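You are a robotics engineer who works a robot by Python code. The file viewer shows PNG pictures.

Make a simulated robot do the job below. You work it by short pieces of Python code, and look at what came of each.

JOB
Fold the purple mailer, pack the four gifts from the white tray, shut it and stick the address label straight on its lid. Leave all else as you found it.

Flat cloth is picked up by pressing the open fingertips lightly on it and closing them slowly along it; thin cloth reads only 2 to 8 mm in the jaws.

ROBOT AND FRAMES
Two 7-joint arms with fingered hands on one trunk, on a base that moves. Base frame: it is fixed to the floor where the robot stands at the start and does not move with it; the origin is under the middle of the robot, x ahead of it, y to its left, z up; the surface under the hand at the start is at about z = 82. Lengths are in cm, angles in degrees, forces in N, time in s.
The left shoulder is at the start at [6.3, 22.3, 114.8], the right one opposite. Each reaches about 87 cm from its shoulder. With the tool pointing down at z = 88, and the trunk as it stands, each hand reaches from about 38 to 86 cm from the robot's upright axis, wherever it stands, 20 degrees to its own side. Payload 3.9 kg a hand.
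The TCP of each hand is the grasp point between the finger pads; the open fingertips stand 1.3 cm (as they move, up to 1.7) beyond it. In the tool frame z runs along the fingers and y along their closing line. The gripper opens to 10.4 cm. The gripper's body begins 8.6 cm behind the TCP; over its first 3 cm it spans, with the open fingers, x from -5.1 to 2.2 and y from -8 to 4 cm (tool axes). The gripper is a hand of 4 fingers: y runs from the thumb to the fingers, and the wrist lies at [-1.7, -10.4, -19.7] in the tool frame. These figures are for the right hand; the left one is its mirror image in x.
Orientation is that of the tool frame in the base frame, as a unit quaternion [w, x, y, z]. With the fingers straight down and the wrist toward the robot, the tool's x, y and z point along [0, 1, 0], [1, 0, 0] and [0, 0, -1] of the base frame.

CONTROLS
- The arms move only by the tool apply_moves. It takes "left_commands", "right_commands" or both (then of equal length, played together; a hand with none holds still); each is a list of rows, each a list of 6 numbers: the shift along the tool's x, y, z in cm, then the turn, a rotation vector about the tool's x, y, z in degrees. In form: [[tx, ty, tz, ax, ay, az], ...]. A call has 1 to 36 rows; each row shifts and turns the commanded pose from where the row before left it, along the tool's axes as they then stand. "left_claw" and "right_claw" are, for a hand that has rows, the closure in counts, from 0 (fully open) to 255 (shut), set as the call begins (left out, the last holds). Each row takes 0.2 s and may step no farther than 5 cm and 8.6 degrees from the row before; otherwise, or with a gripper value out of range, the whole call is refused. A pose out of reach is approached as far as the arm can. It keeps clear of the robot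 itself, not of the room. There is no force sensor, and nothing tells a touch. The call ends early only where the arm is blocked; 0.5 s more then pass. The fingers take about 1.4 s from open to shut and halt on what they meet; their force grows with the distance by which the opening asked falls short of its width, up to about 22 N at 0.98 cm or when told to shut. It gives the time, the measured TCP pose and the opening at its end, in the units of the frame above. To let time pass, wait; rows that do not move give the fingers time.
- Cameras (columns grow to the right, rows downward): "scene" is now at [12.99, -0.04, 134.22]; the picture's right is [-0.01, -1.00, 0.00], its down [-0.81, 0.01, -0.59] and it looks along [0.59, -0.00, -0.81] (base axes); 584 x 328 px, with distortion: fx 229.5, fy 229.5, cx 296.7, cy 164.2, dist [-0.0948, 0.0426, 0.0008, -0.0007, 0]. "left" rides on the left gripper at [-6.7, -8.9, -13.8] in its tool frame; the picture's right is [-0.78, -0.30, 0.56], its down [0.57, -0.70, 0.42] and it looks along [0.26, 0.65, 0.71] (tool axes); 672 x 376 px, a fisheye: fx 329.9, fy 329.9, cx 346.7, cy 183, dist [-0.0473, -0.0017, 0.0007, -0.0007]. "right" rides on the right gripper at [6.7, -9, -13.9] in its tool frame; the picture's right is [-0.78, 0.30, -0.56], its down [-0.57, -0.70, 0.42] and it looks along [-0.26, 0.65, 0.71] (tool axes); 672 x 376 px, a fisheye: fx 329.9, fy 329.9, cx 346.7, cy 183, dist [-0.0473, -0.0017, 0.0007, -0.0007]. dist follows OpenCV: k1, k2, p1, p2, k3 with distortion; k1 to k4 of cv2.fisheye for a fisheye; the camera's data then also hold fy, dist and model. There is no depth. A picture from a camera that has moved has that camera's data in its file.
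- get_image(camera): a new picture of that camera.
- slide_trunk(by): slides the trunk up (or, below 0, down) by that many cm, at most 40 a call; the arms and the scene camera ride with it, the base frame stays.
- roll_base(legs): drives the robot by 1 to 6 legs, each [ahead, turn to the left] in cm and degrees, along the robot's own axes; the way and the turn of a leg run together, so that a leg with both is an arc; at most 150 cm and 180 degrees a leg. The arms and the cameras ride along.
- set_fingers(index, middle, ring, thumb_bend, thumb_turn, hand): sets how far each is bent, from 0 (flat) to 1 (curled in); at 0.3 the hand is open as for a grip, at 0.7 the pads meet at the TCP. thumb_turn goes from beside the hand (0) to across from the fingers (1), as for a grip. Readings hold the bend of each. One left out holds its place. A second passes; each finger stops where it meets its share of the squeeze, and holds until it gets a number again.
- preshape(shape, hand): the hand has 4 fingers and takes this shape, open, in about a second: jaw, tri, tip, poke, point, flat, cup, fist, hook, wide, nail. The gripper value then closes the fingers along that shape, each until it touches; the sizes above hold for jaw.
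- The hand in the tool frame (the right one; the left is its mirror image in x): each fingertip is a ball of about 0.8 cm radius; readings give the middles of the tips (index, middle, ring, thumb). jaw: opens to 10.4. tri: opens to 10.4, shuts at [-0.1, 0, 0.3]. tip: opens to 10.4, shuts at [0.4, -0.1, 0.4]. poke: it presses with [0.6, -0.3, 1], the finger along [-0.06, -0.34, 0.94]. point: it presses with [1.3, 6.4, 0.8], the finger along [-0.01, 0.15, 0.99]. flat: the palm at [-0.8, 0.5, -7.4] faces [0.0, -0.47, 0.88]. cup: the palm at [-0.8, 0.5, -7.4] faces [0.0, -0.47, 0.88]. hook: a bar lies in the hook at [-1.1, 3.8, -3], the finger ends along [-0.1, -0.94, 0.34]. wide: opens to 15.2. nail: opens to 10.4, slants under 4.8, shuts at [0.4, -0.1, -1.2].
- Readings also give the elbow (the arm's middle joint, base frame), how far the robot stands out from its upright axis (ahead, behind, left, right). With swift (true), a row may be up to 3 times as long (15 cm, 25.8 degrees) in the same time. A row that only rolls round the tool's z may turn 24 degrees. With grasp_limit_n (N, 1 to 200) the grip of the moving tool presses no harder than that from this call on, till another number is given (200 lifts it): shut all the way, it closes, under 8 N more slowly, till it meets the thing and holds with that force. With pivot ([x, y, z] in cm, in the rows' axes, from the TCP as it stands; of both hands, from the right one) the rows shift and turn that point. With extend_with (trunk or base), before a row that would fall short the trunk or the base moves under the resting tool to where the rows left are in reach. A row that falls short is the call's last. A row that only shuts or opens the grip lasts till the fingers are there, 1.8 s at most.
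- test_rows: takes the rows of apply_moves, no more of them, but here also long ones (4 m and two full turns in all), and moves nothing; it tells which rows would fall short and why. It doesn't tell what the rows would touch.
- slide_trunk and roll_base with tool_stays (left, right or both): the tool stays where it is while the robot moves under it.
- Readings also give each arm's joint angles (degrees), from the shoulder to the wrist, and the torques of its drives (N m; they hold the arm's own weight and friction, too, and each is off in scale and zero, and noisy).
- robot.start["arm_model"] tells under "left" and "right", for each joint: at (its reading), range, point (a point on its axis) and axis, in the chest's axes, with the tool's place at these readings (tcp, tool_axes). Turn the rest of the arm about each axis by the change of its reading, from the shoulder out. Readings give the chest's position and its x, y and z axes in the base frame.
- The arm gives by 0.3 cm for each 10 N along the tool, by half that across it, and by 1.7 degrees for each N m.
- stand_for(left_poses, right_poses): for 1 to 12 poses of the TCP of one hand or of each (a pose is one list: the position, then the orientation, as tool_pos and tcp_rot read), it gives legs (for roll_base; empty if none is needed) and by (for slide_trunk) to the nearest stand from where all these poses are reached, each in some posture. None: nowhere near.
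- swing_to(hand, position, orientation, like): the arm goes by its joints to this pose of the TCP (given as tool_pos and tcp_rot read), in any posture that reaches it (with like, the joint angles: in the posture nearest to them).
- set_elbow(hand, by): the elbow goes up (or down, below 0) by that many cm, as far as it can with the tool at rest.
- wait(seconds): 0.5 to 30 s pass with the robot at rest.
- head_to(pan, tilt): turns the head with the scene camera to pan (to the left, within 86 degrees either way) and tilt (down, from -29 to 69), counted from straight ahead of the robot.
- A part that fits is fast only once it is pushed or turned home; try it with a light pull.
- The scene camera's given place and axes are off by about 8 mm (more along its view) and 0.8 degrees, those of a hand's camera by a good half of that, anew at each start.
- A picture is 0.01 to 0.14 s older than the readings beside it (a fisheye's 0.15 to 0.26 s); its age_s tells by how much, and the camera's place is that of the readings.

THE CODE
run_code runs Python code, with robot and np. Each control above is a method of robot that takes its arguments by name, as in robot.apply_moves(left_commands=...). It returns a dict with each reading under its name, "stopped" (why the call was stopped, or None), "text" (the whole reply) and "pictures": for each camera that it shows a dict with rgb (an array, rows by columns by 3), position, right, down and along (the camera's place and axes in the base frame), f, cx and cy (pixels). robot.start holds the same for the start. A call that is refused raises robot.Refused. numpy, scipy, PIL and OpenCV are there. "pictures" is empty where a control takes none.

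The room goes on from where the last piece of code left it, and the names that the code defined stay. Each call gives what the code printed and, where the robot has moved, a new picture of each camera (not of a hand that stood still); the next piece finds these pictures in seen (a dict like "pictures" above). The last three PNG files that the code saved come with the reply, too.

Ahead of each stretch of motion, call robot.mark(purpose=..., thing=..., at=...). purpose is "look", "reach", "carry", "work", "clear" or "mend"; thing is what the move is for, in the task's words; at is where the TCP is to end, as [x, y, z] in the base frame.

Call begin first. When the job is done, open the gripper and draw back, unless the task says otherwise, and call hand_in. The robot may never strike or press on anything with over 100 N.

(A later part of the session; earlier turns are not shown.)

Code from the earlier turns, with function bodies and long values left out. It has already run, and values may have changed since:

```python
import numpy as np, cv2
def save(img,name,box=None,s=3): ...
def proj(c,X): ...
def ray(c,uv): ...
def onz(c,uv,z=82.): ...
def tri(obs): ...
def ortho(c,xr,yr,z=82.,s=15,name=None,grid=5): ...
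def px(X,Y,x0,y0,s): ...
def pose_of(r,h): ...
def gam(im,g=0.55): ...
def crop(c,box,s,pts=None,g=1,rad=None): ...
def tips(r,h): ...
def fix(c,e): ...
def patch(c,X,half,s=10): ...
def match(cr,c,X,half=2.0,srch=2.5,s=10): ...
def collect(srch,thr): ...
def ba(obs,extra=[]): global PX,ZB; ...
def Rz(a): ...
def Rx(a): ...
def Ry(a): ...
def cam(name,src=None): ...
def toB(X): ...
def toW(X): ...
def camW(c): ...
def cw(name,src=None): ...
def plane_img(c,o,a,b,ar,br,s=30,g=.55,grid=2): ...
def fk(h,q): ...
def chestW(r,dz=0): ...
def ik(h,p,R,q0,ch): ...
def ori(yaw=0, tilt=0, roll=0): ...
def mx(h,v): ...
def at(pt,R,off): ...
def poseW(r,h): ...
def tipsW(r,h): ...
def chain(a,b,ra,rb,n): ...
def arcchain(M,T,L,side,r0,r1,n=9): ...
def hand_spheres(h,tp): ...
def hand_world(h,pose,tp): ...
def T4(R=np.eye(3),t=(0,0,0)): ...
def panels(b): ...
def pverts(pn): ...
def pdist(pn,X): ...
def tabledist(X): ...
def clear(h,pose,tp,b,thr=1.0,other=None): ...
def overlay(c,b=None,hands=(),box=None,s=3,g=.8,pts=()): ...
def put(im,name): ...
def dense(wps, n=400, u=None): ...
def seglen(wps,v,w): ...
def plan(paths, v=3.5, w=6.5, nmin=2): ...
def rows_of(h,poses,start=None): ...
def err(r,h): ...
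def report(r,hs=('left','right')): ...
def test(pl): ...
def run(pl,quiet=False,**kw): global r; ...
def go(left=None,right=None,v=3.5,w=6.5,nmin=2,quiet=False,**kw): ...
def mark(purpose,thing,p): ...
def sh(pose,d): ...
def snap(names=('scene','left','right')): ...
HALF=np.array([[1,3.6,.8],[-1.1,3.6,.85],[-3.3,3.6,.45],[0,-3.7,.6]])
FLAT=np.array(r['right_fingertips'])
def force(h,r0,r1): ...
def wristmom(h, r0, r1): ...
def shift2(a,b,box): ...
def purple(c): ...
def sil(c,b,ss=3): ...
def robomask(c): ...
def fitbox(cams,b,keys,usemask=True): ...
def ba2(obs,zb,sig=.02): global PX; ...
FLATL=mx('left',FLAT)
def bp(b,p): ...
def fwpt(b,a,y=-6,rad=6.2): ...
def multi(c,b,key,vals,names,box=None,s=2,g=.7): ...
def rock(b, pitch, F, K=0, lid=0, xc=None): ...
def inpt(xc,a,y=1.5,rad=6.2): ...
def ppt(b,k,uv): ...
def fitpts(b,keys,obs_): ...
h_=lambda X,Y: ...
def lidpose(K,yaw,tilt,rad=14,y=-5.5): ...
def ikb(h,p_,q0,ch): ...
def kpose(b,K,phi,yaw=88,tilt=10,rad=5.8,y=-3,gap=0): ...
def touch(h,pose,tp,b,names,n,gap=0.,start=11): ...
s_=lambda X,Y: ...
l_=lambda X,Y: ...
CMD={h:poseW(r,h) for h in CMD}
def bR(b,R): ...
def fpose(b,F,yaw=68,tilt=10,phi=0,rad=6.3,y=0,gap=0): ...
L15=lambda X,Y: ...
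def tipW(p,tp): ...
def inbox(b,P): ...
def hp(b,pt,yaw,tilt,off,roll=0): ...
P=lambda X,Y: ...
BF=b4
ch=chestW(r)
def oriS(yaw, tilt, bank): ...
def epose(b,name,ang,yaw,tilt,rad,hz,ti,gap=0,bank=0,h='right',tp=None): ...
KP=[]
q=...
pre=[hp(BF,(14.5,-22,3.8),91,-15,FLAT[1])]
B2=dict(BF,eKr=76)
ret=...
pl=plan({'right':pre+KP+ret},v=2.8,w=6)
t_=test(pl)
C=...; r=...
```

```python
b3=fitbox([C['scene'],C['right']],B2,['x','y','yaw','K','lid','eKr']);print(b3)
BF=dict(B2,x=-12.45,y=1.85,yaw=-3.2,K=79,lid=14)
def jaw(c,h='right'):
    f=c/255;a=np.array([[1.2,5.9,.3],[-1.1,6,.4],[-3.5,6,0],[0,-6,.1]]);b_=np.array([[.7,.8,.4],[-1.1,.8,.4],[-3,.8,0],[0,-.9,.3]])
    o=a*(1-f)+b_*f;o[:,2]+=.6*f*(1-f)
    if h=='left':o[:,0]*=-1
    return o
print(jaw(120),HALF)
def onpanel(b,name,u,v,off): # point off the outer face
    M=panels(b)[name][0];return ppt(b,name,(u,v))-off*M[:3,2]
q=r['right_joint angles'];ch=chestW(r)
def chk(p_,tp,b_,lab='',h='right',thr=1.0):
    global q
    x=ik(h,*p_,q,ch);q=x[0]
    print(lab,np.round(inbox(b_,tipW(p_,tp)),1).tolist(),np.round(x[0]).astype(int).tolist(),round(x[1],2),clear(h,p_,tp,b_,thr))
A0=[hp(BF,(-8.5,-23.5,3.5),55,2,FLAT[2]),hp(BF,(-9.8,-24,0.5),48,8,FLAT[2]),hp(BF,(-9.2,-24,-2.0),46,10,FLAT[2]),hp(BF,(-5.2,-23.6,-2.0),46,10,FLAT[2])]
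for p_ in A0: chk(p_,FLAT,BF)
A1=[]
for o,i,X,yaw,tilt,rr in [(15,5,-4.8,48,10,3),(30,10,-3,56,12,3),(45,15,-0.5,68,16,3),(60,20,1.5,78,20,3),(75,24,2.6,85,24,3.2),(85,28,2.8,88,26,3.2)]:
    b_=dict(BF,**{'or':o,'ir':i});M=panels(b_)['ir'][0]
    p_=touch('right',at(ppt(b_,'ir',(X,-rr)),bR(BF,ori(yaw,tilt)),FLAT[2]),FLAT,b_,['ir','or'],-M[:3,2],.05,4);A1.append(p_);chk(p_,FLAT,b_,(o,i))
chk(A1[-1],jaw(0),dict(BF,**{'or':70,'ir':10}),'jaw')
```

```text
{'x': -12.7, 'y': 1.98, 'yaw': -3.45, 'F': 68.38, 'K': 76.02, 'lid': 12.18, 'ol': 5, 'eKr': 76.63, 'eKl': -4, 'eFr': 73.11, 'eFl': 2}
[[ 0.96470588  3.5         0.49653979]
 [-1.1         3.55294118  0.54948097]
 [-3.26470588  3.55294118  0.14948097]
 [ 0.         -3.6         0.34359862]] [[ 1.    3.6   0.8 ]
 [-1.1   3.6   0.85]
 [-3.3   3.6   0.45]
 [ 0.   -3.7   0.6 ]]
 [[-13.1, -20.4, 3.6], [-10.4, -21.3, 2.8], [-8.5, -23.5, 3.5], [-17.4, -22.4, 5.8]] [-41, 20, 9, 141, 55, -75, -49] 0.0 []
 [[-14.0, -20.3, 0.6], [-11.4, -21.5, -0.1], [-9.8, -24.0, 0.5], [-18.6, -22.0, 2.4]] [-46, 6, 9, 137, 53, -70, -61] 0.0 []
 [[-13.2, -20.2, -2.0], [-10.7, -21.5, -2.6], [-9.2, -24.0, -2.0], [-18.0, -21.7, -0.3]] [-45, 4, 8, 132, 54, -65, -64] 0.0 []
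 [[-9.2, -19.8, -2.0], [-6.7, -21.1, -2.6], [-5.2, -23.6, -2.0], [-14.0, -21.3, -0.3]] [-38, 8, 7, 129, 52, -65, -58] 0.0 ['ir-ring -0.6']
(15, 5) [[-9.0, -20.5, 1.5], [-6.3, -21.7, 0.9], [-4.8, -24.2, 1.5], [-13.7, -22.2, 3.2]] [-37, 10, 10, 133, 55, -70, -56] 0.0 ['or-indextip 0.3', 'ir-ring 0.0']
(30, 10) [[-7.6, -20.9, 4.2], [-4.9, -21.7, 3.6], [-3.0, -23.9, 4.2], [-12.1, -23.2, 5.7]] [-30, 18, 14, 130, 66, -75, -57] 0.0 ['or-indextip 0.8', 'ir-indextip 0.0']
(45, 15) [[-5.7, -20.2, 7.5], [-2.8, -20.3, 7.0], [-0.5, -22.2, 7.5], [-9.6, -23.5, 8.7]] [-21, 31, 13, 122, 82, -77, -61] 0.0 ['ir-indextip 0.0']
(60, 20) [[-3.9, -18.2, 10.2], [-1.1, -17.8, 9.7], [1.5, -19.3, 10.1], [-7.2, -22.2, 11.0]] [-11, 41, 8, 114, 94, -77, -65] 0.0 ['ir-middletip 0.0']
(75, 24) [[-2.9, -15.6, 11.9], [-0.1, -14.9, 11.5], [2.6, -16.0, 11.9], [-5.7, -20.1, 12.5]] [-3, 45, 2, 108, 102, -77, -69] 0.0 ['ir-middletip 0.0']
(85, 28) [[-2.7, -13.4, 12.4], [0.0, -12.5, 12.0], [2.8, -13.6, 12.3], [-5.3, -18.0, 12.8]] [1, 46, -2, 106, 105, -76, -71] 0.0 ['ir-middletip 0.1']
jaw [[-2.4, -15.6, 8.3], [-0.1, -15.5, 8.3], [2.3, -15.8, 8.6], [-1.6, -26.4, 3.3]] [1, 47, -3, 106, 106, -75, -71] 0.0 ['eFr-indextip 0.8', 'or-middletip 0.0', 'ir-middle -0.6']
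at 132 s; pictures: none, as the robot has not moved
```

```python
BF=dict(BF,x=-12.55,y=1.9,yaw=-3.3,K=77,lid=13)
def foldof(h,p_,tp,b,key,lo=0):
    o,_=hand_world(h,p_,tp)
    for a in np.arange(185,lo,-1.):
        pn=panels(dict(b,**{key:a}))
        if (pdist(pn[key],o[:,:3])-o[:,3]).min()<0 and a<178: return a
BU=dict(BF,F=86,K=86,eFr=90,eKr=90,**{'or':90})
for tilt,th in [(50,(-14.3,5.5)),(45,(-13.3,5.3)),(35,(-13.3,5.2)),(25,(-13.3,5.0)),(15,(-13.3,4.8)),(5,(-13.3,4.6)),(0,(-13.3,4.5))]:
    p_=hp(BF,(-1.1,)+th,90,tilt,HALF[3]);a=foldof('right',p_,HALF,BU,'ir')
    b_=dict(BU,ir=a or 130);M=panels(b_)['ir'][0];rr=-(tipW(p_,HALF)[1]-M[:3,3])@M[:3,1]
    chk(p_,HALF,b_,(tilt,a,round(rr,1)))
b_=dict(BU,ir=180);print(np.round(inbox(BF,[ppt(b_,'or',(0,0)),ppt(b_,'or',(0,-7.9)),ppt(b_,'ir',(0,0)),ppt(b_,'ir',(0,-7.7))]),2))
chk(hp(BF,(-1.1,-12.05,3.5),90,0,[0,0,0]),jaw(232),b_,'shut')
```

```text
(50, np.float64(61.0), np.float64(3.5)) [[-2.1, -9.5, 11.0], [-0.0, -9.4, 10.9], [2.2, -9.7, 11.2], [-1.1, -14.3, 5.5]] [3, 31, -1, 99, 116, -78, -79] 0.0 ['ir-middletip -0.0']
(45, np.float64(77.0), np.float64(4.3)) [[-2.1, -8.0, 10.3], [0.0, -8.0, 10.3], [2.2, -8.2, 10.6], [-1.1, -13.3, 5.3]] [4, 32, -4, 102, 111, -75, -75] 0.0 ['eFr-thumbtip 0.4', 'or-thumbtip 0.1', 'ir-middletip -0.0']
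(35, np.float64(91.0), np.float64(4.7)) [[-2.1, -7.2, 9.2], [0.0, -7.2, 9.2], [2.2, -7.4, 9.5], [-1.1, -13.3, 5.2]] [5, 36, -9, 108, 103, -71, -68] 0.0 ['eFr-thumbtip 0.4', 'or-thumbtip 0.1', 'ir-middletip -0.0']
(25, np.float64(104.0), np.float64(5.3)) [[-2.1, -6.6, 7.9], [0.0, -6.6, 7.9], [2.2, -6.7, 8.2], [-1.1, -13.3, 5.0]] [8, 40, -15, 112, 94, -68, -59] 0.0 ['eFr-thumbtip 0.4', 'or-thumbtip 0.1', 'ir-middletip -0.1']
(15, np.float64(116.0), np.float64(5.9)) [[-2.1, -6.2, 6.5], [0.0, -6.2, 6.4], [2.2, -6.3, 6.8], [-1.1, -13.3, 4.8]] [13, 44, -22, 115, 86, -68, -50] 0.0 ['eFr-thumbtip 0.4', 'or-thumbtip 0.1', 'ir-middletip -0.1']
(5, np.float64(126.0), np.float64(6.6)) [[-2.1, -6.0, 5.0], [0.0, -6.0, 5.0], [2.2, -6.0, 5.4], [-1.1, -13.3, 4.6]] [18, 47, -30, 116, 77, -69, -41] 0.0 ['eFr-thumbtip 0.4', 'or-thumbtip 0.1', 'ir-middletip -0.1']
(0, np.float64(131.0), np.float64(7.0)) [[-2.1, -6.0, 4.3], [0.0, -6.0, 4.2], [2.2, -6.0, 4.6], [-1.1, -13.3, 4.5]] [22, 48, -35, 116, 74, -69, -36] 0.0 ['eFr-thumbtip 0.4', 'or-thumbtip 0.1', 'ir-middletip -0.1']
[[  0.   -12.4    0.1 ]
 [  0.   -12.4    8.  ]
 [  0.   -11.75   8.  ]
 [  0.   -11.75   0.3 ]]
shut [[-1.8, -10.8, 3.1], [0.0, -10.8, 3.1], [1.9, -10.8, 3.5], [-1.1, -13.4, 3.2]] [20, 52, -35, 115, 77, -66, -40] 0.0 ['eFr-thumbtip 0.5', 'eKr-ringtip 0.5', 'or-thumbtip 0.2', 'ir-indextip 0.1']
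at 132 s; pictures: none, as the robot has not moved
```

```python
Lp=CMD['left'];d=Rz(BF['yaw'])@np.array([-3.0,-4.8,0])
LP=[sh(Lp,d*.1+[0,0,2.6]),sh(Lp,d*.9+[0,0,2.8]),sh(Lp,d+[0,0,1.8]),sh(Lp,d)]
A0=[hp(BF,(-8.7,-23.5,3.5),55,2,FLAT[2]),hp(BF,(-9.9,-24,0.5),48,8,FLAT[2]),hp(BF,(-9.2,-24,-2.5),46,10,FLAT[2]),hp(BF,(-5.2,-23.6,-2.6),46,10,FLAT[2])]
print(np.round(inbox(BF,tipW(LP[-1],FLATL)),1),clear('left',LP[-1],FLATL,BF,1.5),clear('left',LP[1],FLATL,BF,1.5))
t_=test(plan({'left':LP,'right':A0},v=2.2,w=6))
if 'every row' in t_['text']:
    mark('reach','right side wall of the purple mailer',A0[-1][0])
    r=go(left=LP,right=A0,v=2.2,w=6)
    C=snap()
    put(overlay(C['scene'],BF,box=(190,100,440,260),s=4),'a.png')
    put(np.vstack([overlay(C['left'],BF,s=1.5),overlay(C['right'],BF,s=1.5)]),'b.png')
```

```text
[[-2.   1.   0. ]
 [ 0.7  0.1 -0.9]
 [ 3.5  0.8 -0.4]
 [-4.1  5.3  2.3]] ['base-middle -0.8', 'table-middletip -1.7'] ['base-middletip 1.0', 'table-middletip 1.1']
13 rows: every row is in reach
left fingertips at the last pose, as now bent (base frame): [[38.3, -32.2, 82.1], [40.5, -34.0, 81.5], [43.5, -33.9, 81.7], [37.1, -27.7, 84.3]]
right fingertips at the last pose, as now bent (base frame): [[26.1, -50.7, 79.5], [28.1, -52.8, 78.4], [29.2, -55.4, 79.5], [21.2, -51.0, 81.1]]
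left tcp [-11.8   12.02  -2.45] err [ 0.39 -0.25  0.68] [-2.1 -0.3  0.4] w 9.6 bend [0.01, 0.0, 0.0, 0.7, 0.0]
   tips [[-13.94, 2.99, 1.06], [-11.38, 1.48, 0.82], [-8.54, 2.19, 0.76], [-16.07, 7.22, 3.08]]
   q [45.6, 45.3, -68.0, 66.5, -60.6, 59.3, 89.1] tq [12.45, 6.62, 4.08, 0.44, -0.72, -0.29, 0.1] elb [-36.  40.  27.]
right tcp [-28.41 -24.56  -6.78] err [ 0.02  0.1  -0.2 ] [-0.1  0.3  0.1] w 0.01 bend [0.0, 0.01, 0.0, 0.7, 0.0]
   tips [[-22.89, -17.13, -2.87], [-20.42, -18.68, -3.59], [-19.02, -21.17, -2.83], [-27.7, -18.32, -1.11]]
   q [-40.7, 25.7, -0.8, 128.0, 56.4, -49.5, -48.7] tq [-0.97, 4.12, 4.42, 8.51, -0.02, 1.1, 0.13] elb [-71. -33.  20.]
at 135 s; pictures: scene, right, left, a.png, b.png
```

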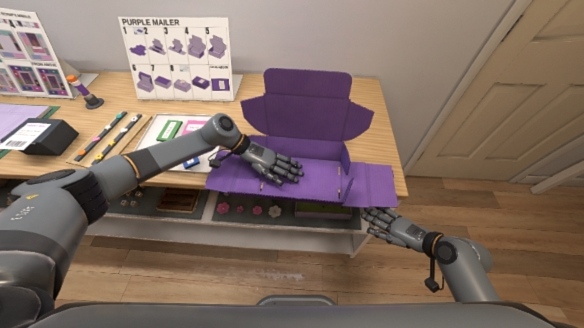

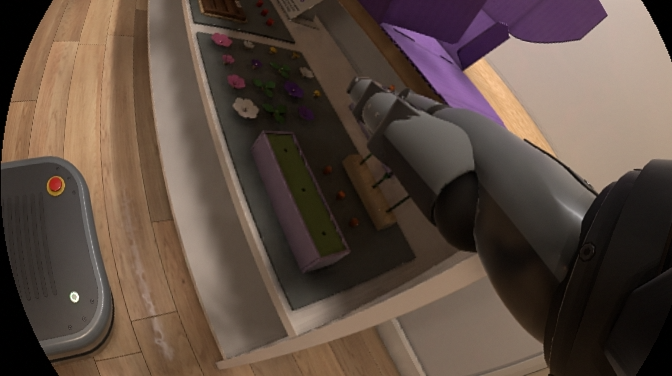

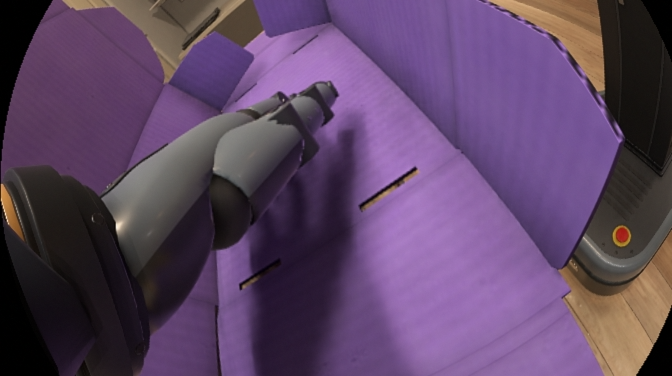

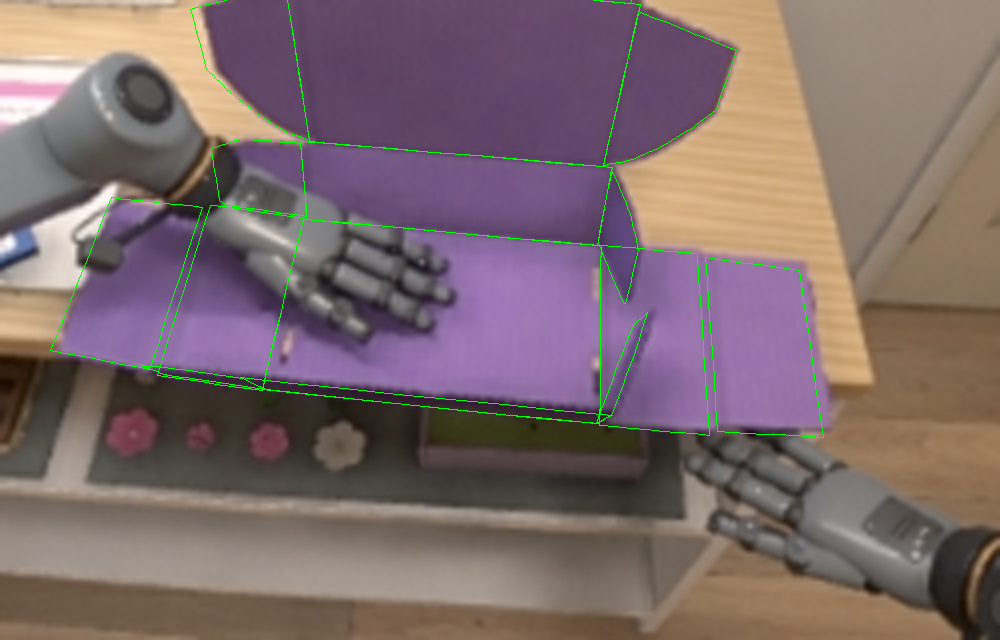

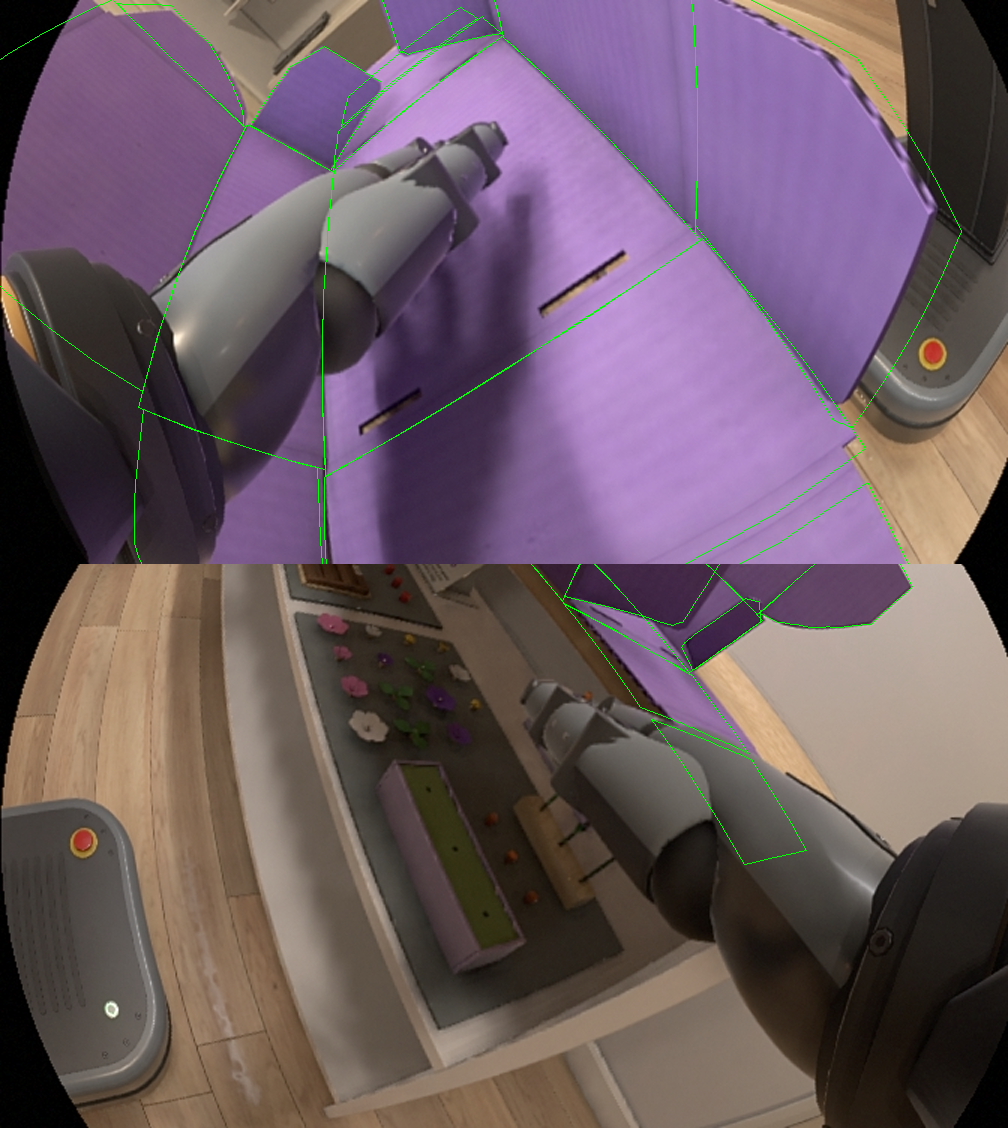

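```python
t_=test(plan({'right':A1},v=2.0,w=5))
if 'every row' in t_['text']:
    mark('work','right side wall of the purple mailer',A1[-1][0])
    r=go(right=A1,v=2.0,w=5)
    C=snap()
    b_=dict(BF,eFr=86,eKr=86,ir=28,**{'or':85})
    put(np.vstack([overlay(C['scene'],b_,box=(190,80,440,230),s=4),crop(C['scene'],(190,80,440,230),4,g=.8)]),'a.png')
    put(np.vstack([overlay(C['left'],b_,s=1.5),overlay(C['right'],b_,s=1.5)]),'b.png')
```

```text
13 rows: every row is in reach
right fingertips at the last pose, as now bent (base frame): [[34.0, -46.1, 94.4], [37.0, -46.0, 93.8], [39.4, -47.5, 94.4], [30.5, -49.9, 94.7]]
right tcp [-15.13 -19.03   6.02] err [-0.14  0.07  0.02] [ 0.2  0.1 -0.2] w 9.58 bend [0.0, 0.0, 0.01, 0.7, 0.0]
   tips [[-16.07, -11.55, 12.43], [-13.26, -10.44, 12.93], [-10.65, -11.75, 11.95], [-18.94, -15.7, 12.8]]
   q [-0.2, 39.1, 2.0, 106.5, 100.0, -81.2, -69.5] tq [8.5, 8.04, 7.14, 6.69, 0.57, 0.42, 0.21] elb [-50. -39.  18.]
at 138 s; pictures: scene, right, a.png, b.png
```

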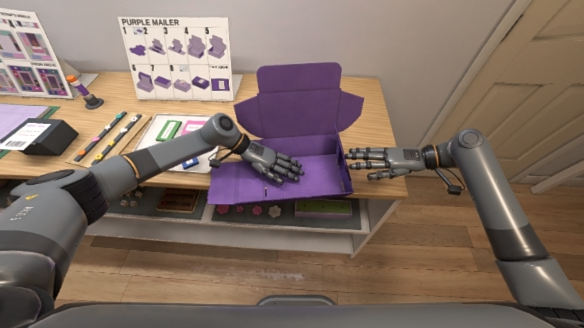

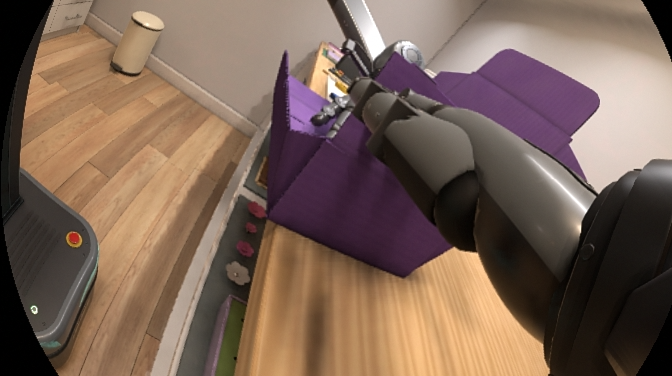

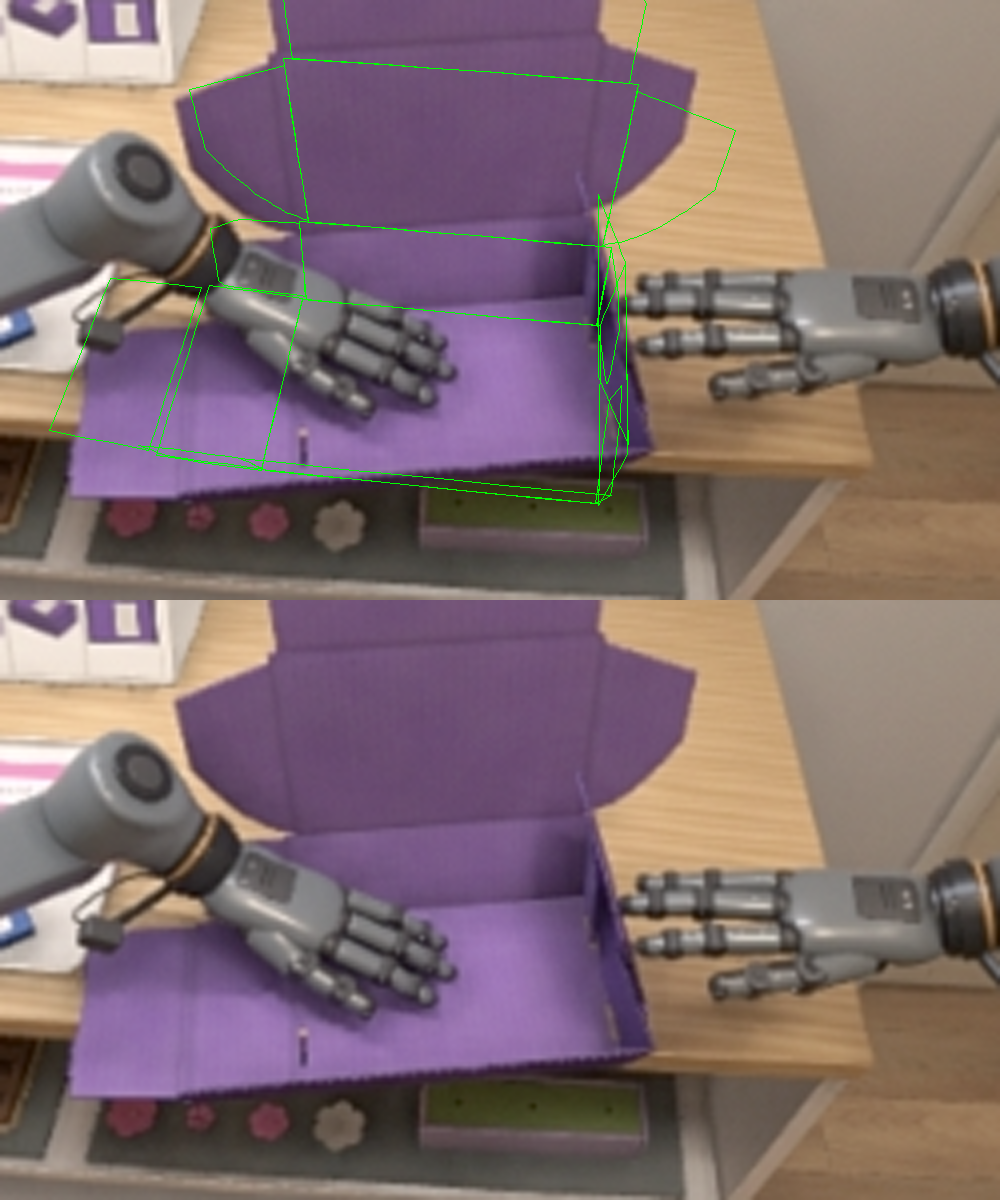

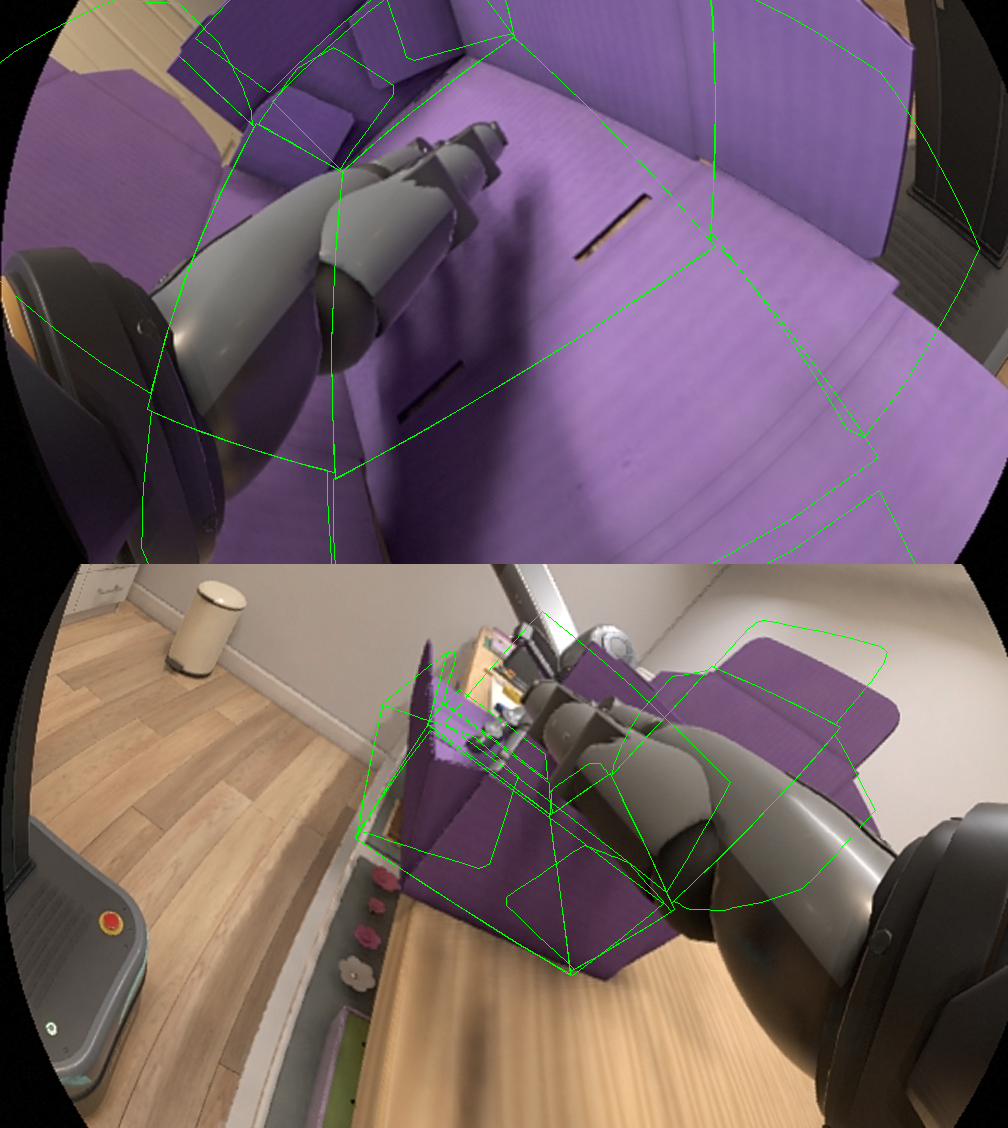

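```python
P=lambda X,Y:px(X,Y,190,80,4)
sc,lc,rc=C['scene'],C['left'],C['right']
obs=[(sc,'base',(-2.6,11.85),P(303,428)),(lc,'base',(-2.6,11.85),L15(576,261)),(lc,'base',(-5.9,11.85),L15(649,196)),(lc,'base',(2.6,11.85),L15(461,364)),(lc,'base',(5.9,11.85),L15(399,420)),
(sc,'dr',(12.5,-6.9),P(696,72)),(sc,'dl',(12.5,6.9),P(175,102)),(sc,'lid',(15.6,-11.4),P(603,33)),(sc,'lid',(15.6,11.4),P(269,54)),(sc,'il',(-7.4,7.7),P(72,495)),
(rc,'or',(8.1,0),L15(606,980-564)),(rc,'or',(-8.1,0),L15(402,892-564)),(rc,'or',(-8.1,-7.9),L15(488,772-564)),(rc,'ir',(-7.4,-7.7),L15(590,641-564)),(sc,'ir',(7.4,-7.7),P(577,172)),(sc,'or',(-8.1,-7.9),P(653,445)),(sc,'F',(-7.8,0),P(430,472))]
b2=fitpts(dict(b_,yaw=12),['x','y','yaw','K','lid','or','ir','F','ol'],obs)
put(overlay(sc,b2,box=(170,60,440,230),s=4),'a.png')
put(np.vstack([overlay(lc,b2,s=1.5),overlay(rc,b2,s=1.5)]),'b.png')
print(np.round(inbox(b2,tipsW(r,'right')),1),np.round(inbox(b2,tipsW(r,'left')),1))
put(crop(lc,(80,0,400,180),3.2,g=.7),'c.png')
```

```text
{'x': -11.79, 'y': 0.54, 'yaw': 8.56, 'K': 56.22, 'lid': 30.51, 'or': 98.85, 'ir': 7.99, 'F': 66.38, 'ol': 4.72} res [ 0.7  1.5  0.6  1.9  0.7  0.9  1.2  1.5  1.   0.   5.9  6.2  4.4  2.1
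  1.9  9.  12.3]
[[ -6.  -11.3  12.4]
 [ -3.1 -10.6  12.9]
 [ -0.7 -12.3  12. ]
 [ -9.5 -15.   12.8]] [[-1.6  2.6  1.3]
 [ 0.7  0.9  0.7]
 [ 3.7  1.2  0.8]
 [-3.1  7.1  3.3]]
at 138 s; pictures: a.png, b.png, c.png
```

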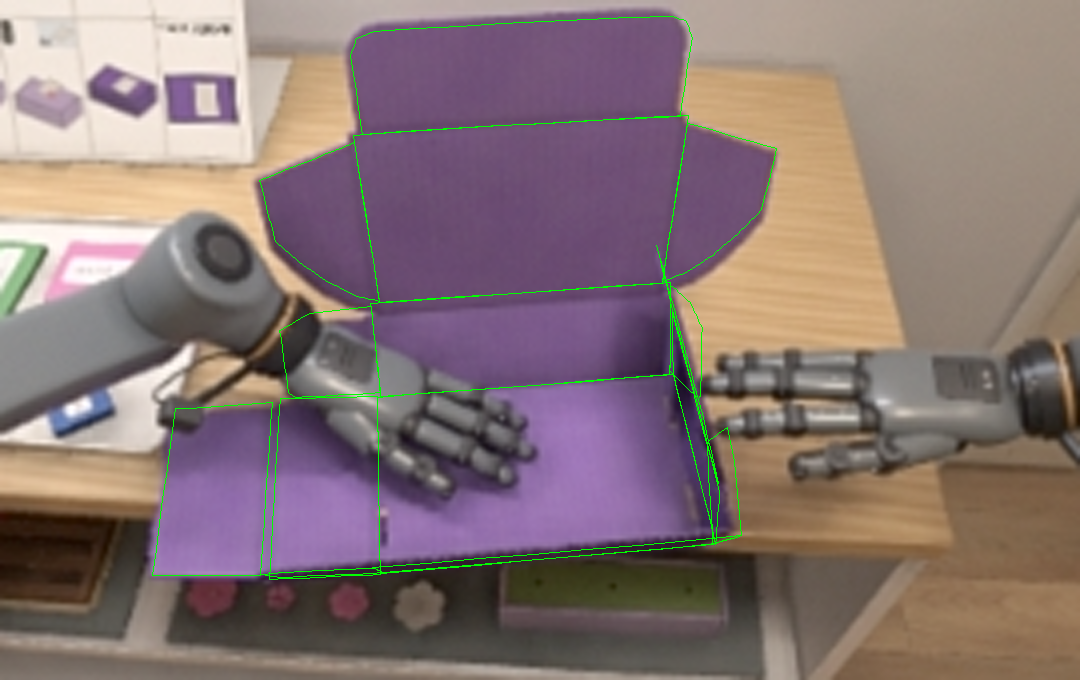

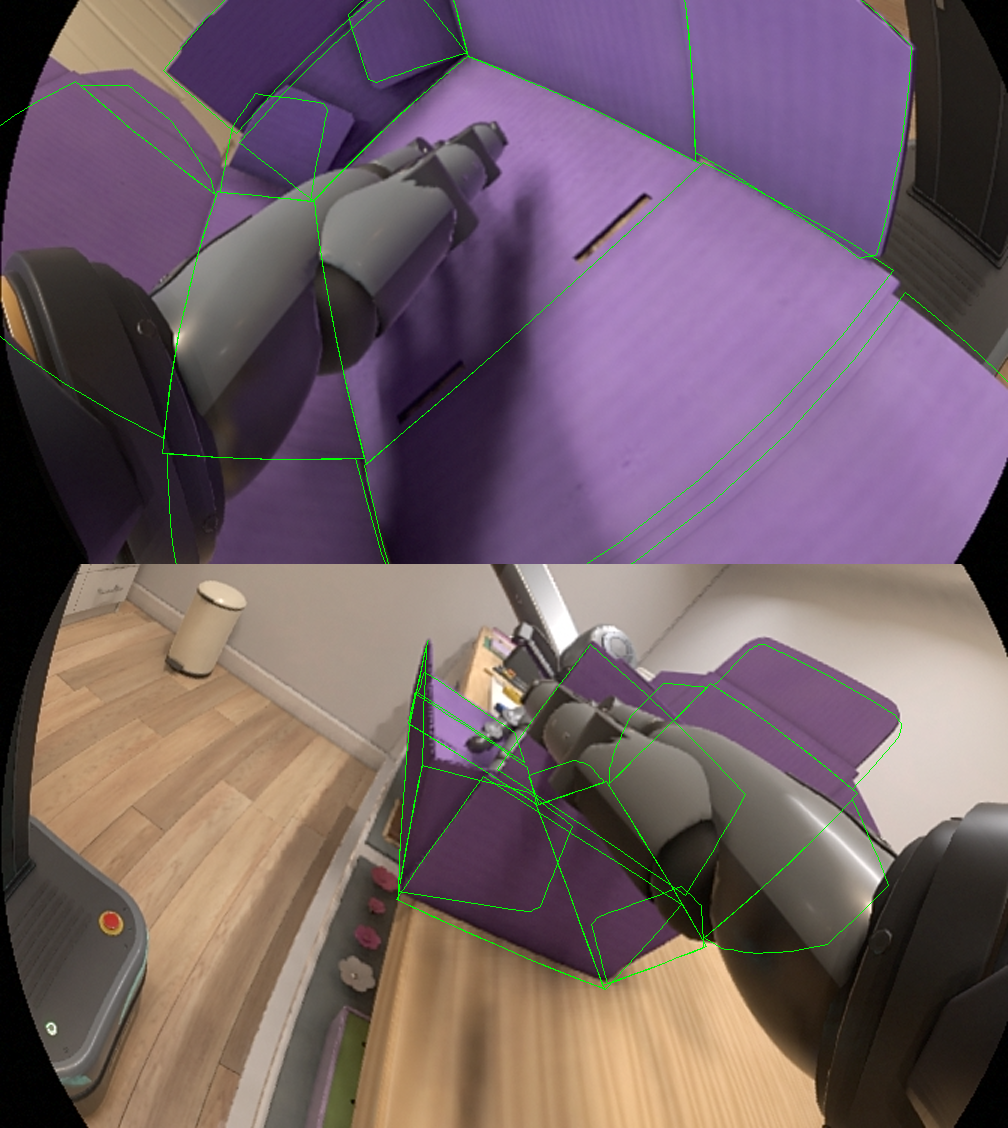

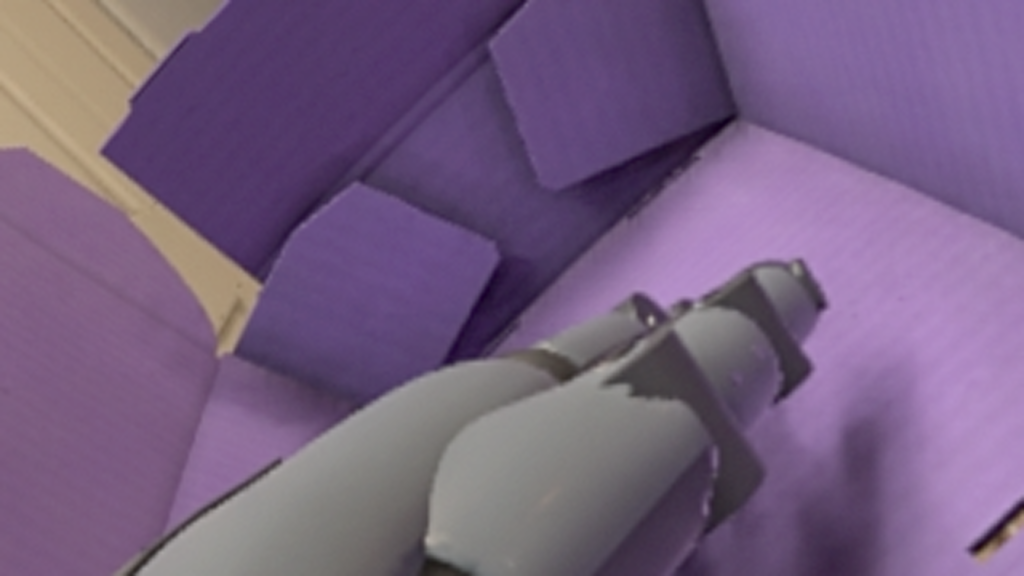

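```python
Q=lambda X,Y:px(X,Y,80,0,3.2)
obs2=obs[:15]+[(lc,'K',(7.9,-12.1),Q(232,355)),(lc,'eKr',(6.1,-7.6),Q(357,183)),(lc,'eKr',(.8,-7.6),Q(497,243)),(lc,'eKr',(7.4,-5),Q(290,238)),(lc,'eFr',(-6.1,-7.6),Q(490,42)),(lc,'eFr',(-.8,-7.6),Q(540,183)),(lc,'base',(-8,-12.4),Q(737,117)),(lc,'ir',(7.4,-7.7),Q(103,152)),(lc,'ir',(7.8,0),Q(262,277)),(lc,'eFl',(-6.1,7.6),L15(913,47)),(lc,'F',(0,12.1),L15(697,160))]
b2=fitpts(dict(b2,eKr=100,eFr=95),['x','y','yaw','K','lid','or','ir','F','ol','eKr','eFr','eFl','roll','z'],obs2)
put(overlay(sc,b2,box=(170,60,440,230),s=4),'a.png')
put(np.vstack([overlay(lc,b2,s=1.5),overlay(rc,b2,s=1.5)]),'b.png')
for k,uv in [('eKr',(7.4,-5)),('eKr',(6.1,-7.6)),('eKr',(7.7,0)),('eKr',(.8,-7.6)),('eFr',(-7.4,-5)),('eFr',(-6.1,-7.6)),('eFr',(-7.7,0)),('eFr',(-.8,-7.6)),('or',(0,-7.9)),('ir',(0,-7.7))]: print(k,uv,np.round(inbox(b2,ppt(b2,k,uv)),2))
```

```text
{'x': -11.84, 'y': 0.62, 'yaw': 8.39, 'K': 72.71, 'lid': 10.81, 'or': 95.41, 'ir': 14.85, 'F': 69.55, 'ol': 3.89, 'eKr': 104.14, 'eFr': 101.09, 'eFl': 1.03, 'roll': -0.2, 'z': 0.15} res [0.4 1.4 0.5 1.1 1.5 2.2 0.6 2.5 0.2 0.2 4.1 3.9 2.4 0.4 2.  4.8 0.9 1.5
 2.4 1.  0.6 0.9 4.1 5.3 0.3 0.6]
eKr (7.4, -5) [[  5.57 -10.85   8.79]]
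eKr (6.1, -7.6) [[  2.78 -10.22   8.3 ]]
eKr (7.7, 0) [[ 10.29 -12.07   7.64]]
eKr (0.8, -7.6) [[  1.2  -10.23   3.24]]
eFr (-7.4, -5) [[ -5.99 -11.11   8.94]]
eFr (-6.1, -7.6) [[ -3.14 -10.61   8.61]]
eFr (-7.7, 0) [[-10.69 -12.07   7.51]]
eFr (-0.8, -7.6) [[ -1.29 -10.63   3.64]]
or (0, -7.9) [[  0.   -11.63   8.16]]
ir (0, -7.7) [[ 0.   -8.79 16.  ]]
at 138 s; pictures: a.png, b.png
```

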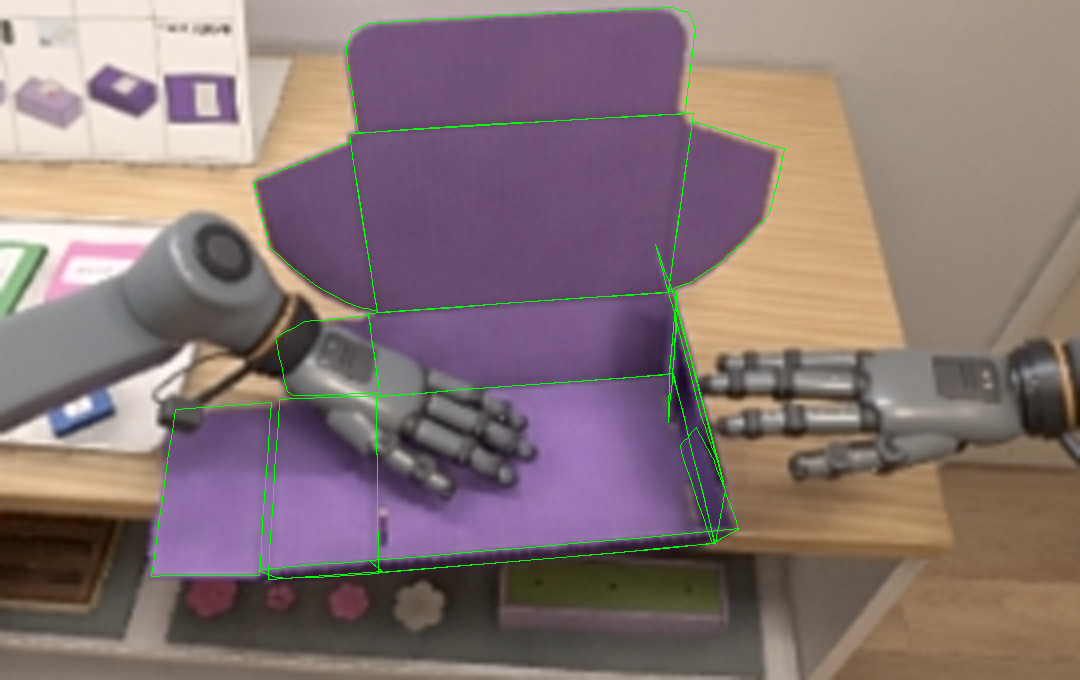

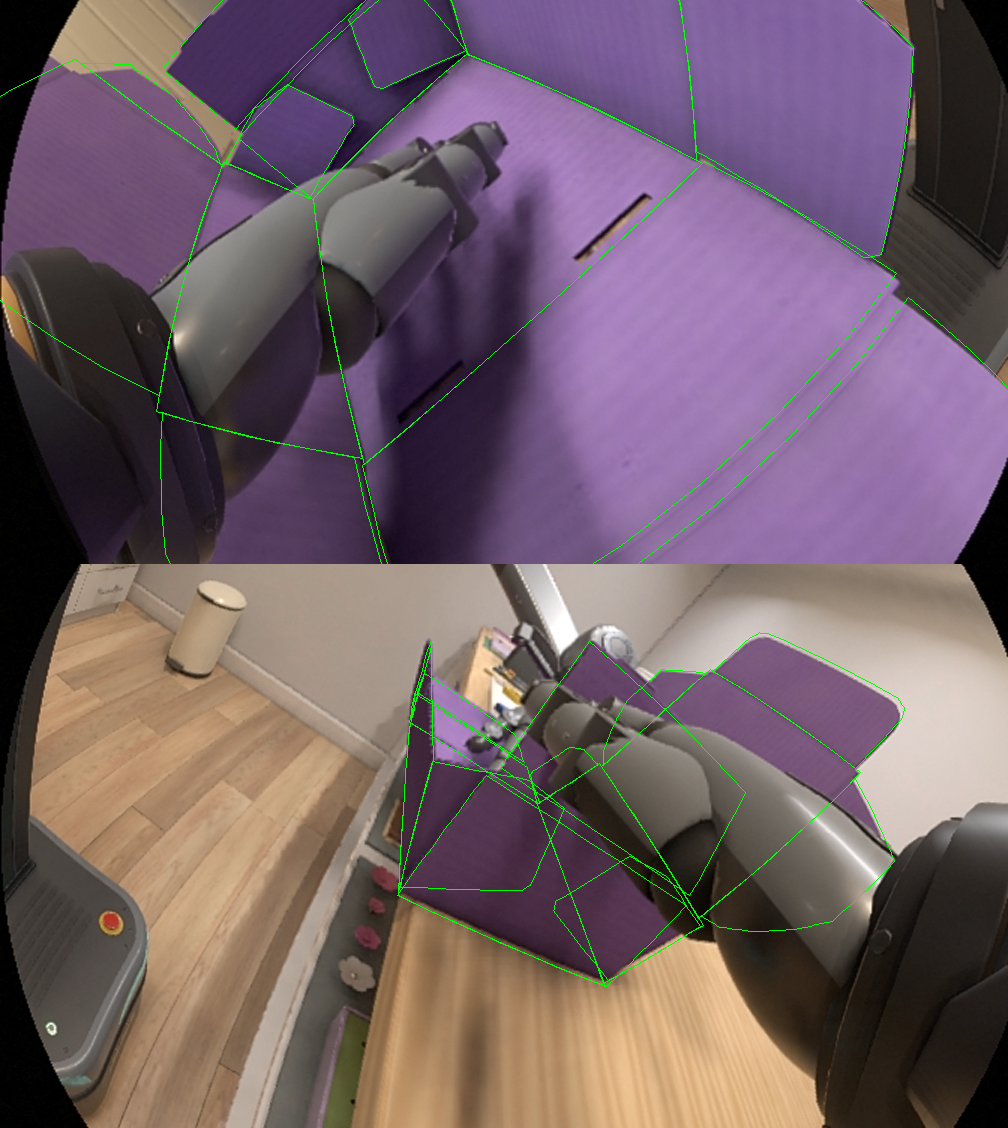

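```python
BF=dict(b2);BF.pop('roll');BF.pop('z');BF.update(eFr=88,eKr=88)
def jaw(c,h='right'):
    f=c/255;a=np.array([[1.2,5.9,.3],[-1.1,6,.4],[-3.5,6,0],[0,-6,.1]]);b_=np.array([[.7,.8,.4],[-1.1,.8,.4],[-3,.8,0],[0,-.9,.3]])
    o=a*(1-f)+b_*f;o[:,2]+=1.75*f*(1-f);o[:,1]+=np.array([1,1,1,-1])*.3*f*(1-f)
    if h=='left':o[:,0]*=-1
    return o
q=r['right_joint angles'];ch=chestW(r);J85=jaw(85);RB=[]
chk(CMD['right'],jaw(0),dict(BF,**{'or':75,'ir':8}),'now')
for o,i,X,rr,yaw,tilt in [(65,6,-2.0,1.2,85,31),(62,6,0.3,4,88,38),(70,9,1.1,5.3,90,42),(82,14,1.1,5.5,90,45),(92,25,1.1,5.5,90,47),(93,45,1.1,5.5,90,46),(92,65,1.1,5.5,90,43),(90,88,1.1,5.5,90,37)]:
    b_=dict(BF,**{'or':o,'ir':i});M=panels(b_)['ir'][0]
    p_=touch('right',at(ppt(b_,'ir',(X,-rr)),bR(BF,ori(yaw,tilt)),J85[1]),J85,b_,['ir'],-M[:3,2],.05,4);RB.append(p_);chk(p_,J85,b_,(o,i))
t_=test(plan({'right':RB},v=2,w=5))
```

```text
now [[-5.9, -13.5, 8.3], [-3.6, -13.9, 8.3], [-1.3, -14.6, 8.6], [-7.2, -24.3, 3.3]] [0, 44, -1, 106, 104, -77, -70] 0.0 ['eFr-indextip 0.4', 'or-middletip -0.1', 'ir-index -0.9']
(65, 6) [[-4.1, -17.7, 8.5], [-2.0, -17.8, 8.5], [0.2, -18.2, 8.8], [-3.8, -25.3, 4.2]] [13, 48, -6, 89, 116, -86, -82] 0.0 ['ir-middle 0.1']
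(62, 6) [[-1.8, -19.2, 10.9], [0.3, -19.1, 10.9], [2.5, -19.5, 11.2], [-1.0, -26.1, 5.7]] [22, 48, -10, 74, 125, -93, -87] 0.0 ['ir-middle 0.0']
(70, 9) [[-1.0, -17.3, 13.2], [1.1, -17.2, 13.2], [3.3, -17.4, 13.5], [-0.0, -23.8, 7.5]] [25, 47, -12, 73, 128, -94, -87] 0.0 ['ir-middle 0.1']
(82, 14) [[-1.0, -13.9, 14.1], [1.1, -13.8, 14.1], [3.3, -14.1, 14.4], [-0.0, -20.1, 8.1]] [23, 44, -10, 77, 128, -91, -84] 0.0 ['ir-middletip 0.1']
(92, 25) [[-1.0, -10.3, 13.9], [1.1, -10.2, 13.9], [3.3, -10.5, 14.2], [0.0, -16.4, 7.7]] [22, 39, -9, 80, 125, -89, -82] 0.0 ['ir-middletip 0.1']
(93, 45) [[-1.0, -8.3, 12.9], [1.1, -8.2, 12.9], [3.3, -8.5, 13.2], [-0.0, -14.4, 6.8]] [21, 37, -10, 82, 122, -87, -82] 0.0 ['ir-middletip 0.1']
(92, 65) [[-1.0, -7.1, 11.5], [1.1, -7.0, 11.5], [3.3, -7.3, 11.8], [-0.0, -13.6, 5.7]] [21, 37, -12, 84, 119, -84, -81] 0.0 ['or-thumbtip 0.5', 'ir-middletip 0.1']
(90, 88) [[-1.0, -6.6, 9.6], [1.1, -6.5, 9.5], [3.3, -6.7, 9.9], [-0.0, -13.6, 4.5]] [22, 39, -16, 86, 115, -82, -80] 0.0 ['eKr-thumbtip 1.0', 'or-thumbtip 0.3', 'ir-middletip 0.1']
13 rows: every row is in reach
right fingertips at the last pose, as now bent (base frame): [[38.5, -39.3, 97.2], [41.2, -38.2, 98.0], [43.9, -39.3, 96.8], [35.9, -43.7, 96.7]]
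at 138 s; pictures: scene
```

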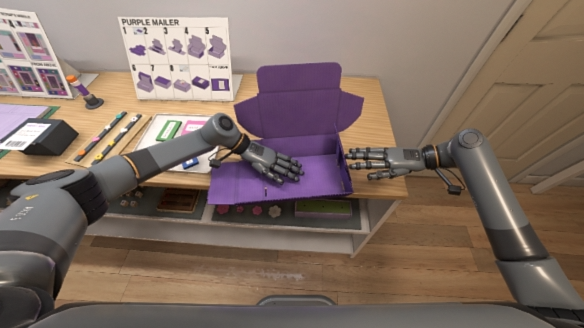

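```python
mark('work','right side wall of the purple mailer',RB[-2][0])
r=robot.preshape(shape='jaw',hand='right');print(np.round(inbox(BF,tipsW(r,'right')),1))
r=go(right=RB[:-1],v=1.8,w=5,right_claw=85)
C=snap()
b_=dict(BF,eFr=95,eKr=95,ir=65,**{'or':92})
print(np.round(inbox(BF,tipsW(r,'right')),1))
put(np.vstack([overlay(C['scene'],b_,box=(190,80,440,230),s=4),crop(C['scene'],(190,80,440,230),4,g=.8)]),'a.png')
put(np.vstack([overlay(C['left'],b_,s=1.5),overlay(C['right'],b_,s=1.5)]),'b.png')
put(crop(C['left'],(80,0,400,180),3.2,g=.7),'c.png')
```

```text
[[ -6.  -13.3   8.8]
 [ -3.5 -13.    9.1]
 [ -1.4 -14.5   9.1]
 [ -8.3 -23.    3.6]]
right tcp [-10.32  -9.9    9.1 ] err [-0.05  0.11 -0.01] [ 0.   0.1 -0.1] w 6.89 bend [0.43, 0.43, 0.43, 0.44, 0.99]
   tips [[-11.89, -6.67, 11.75], [-9.73, -6.34, 11.73], [-7.52, -6.31, 12.05], [-9.87, -12.91, 5.87]]
   q [19.2, 28.4, -3.1, 84.6, 109.6, -91.4, -77.8] tq [12.89, 7.47, 5.52, 6.7, 0.59, 0.22, 0.07] elb [-41. -33.  18.]
[[ -1.1  -7.2  11.7]
 [  1.1  -7.2  11.7]
 [  3.3  -7.5  12. ]
 [ -0.  -13.7   5.9]]
at 142 s; pictures: scene, right, a.png, b.png, c.png
```

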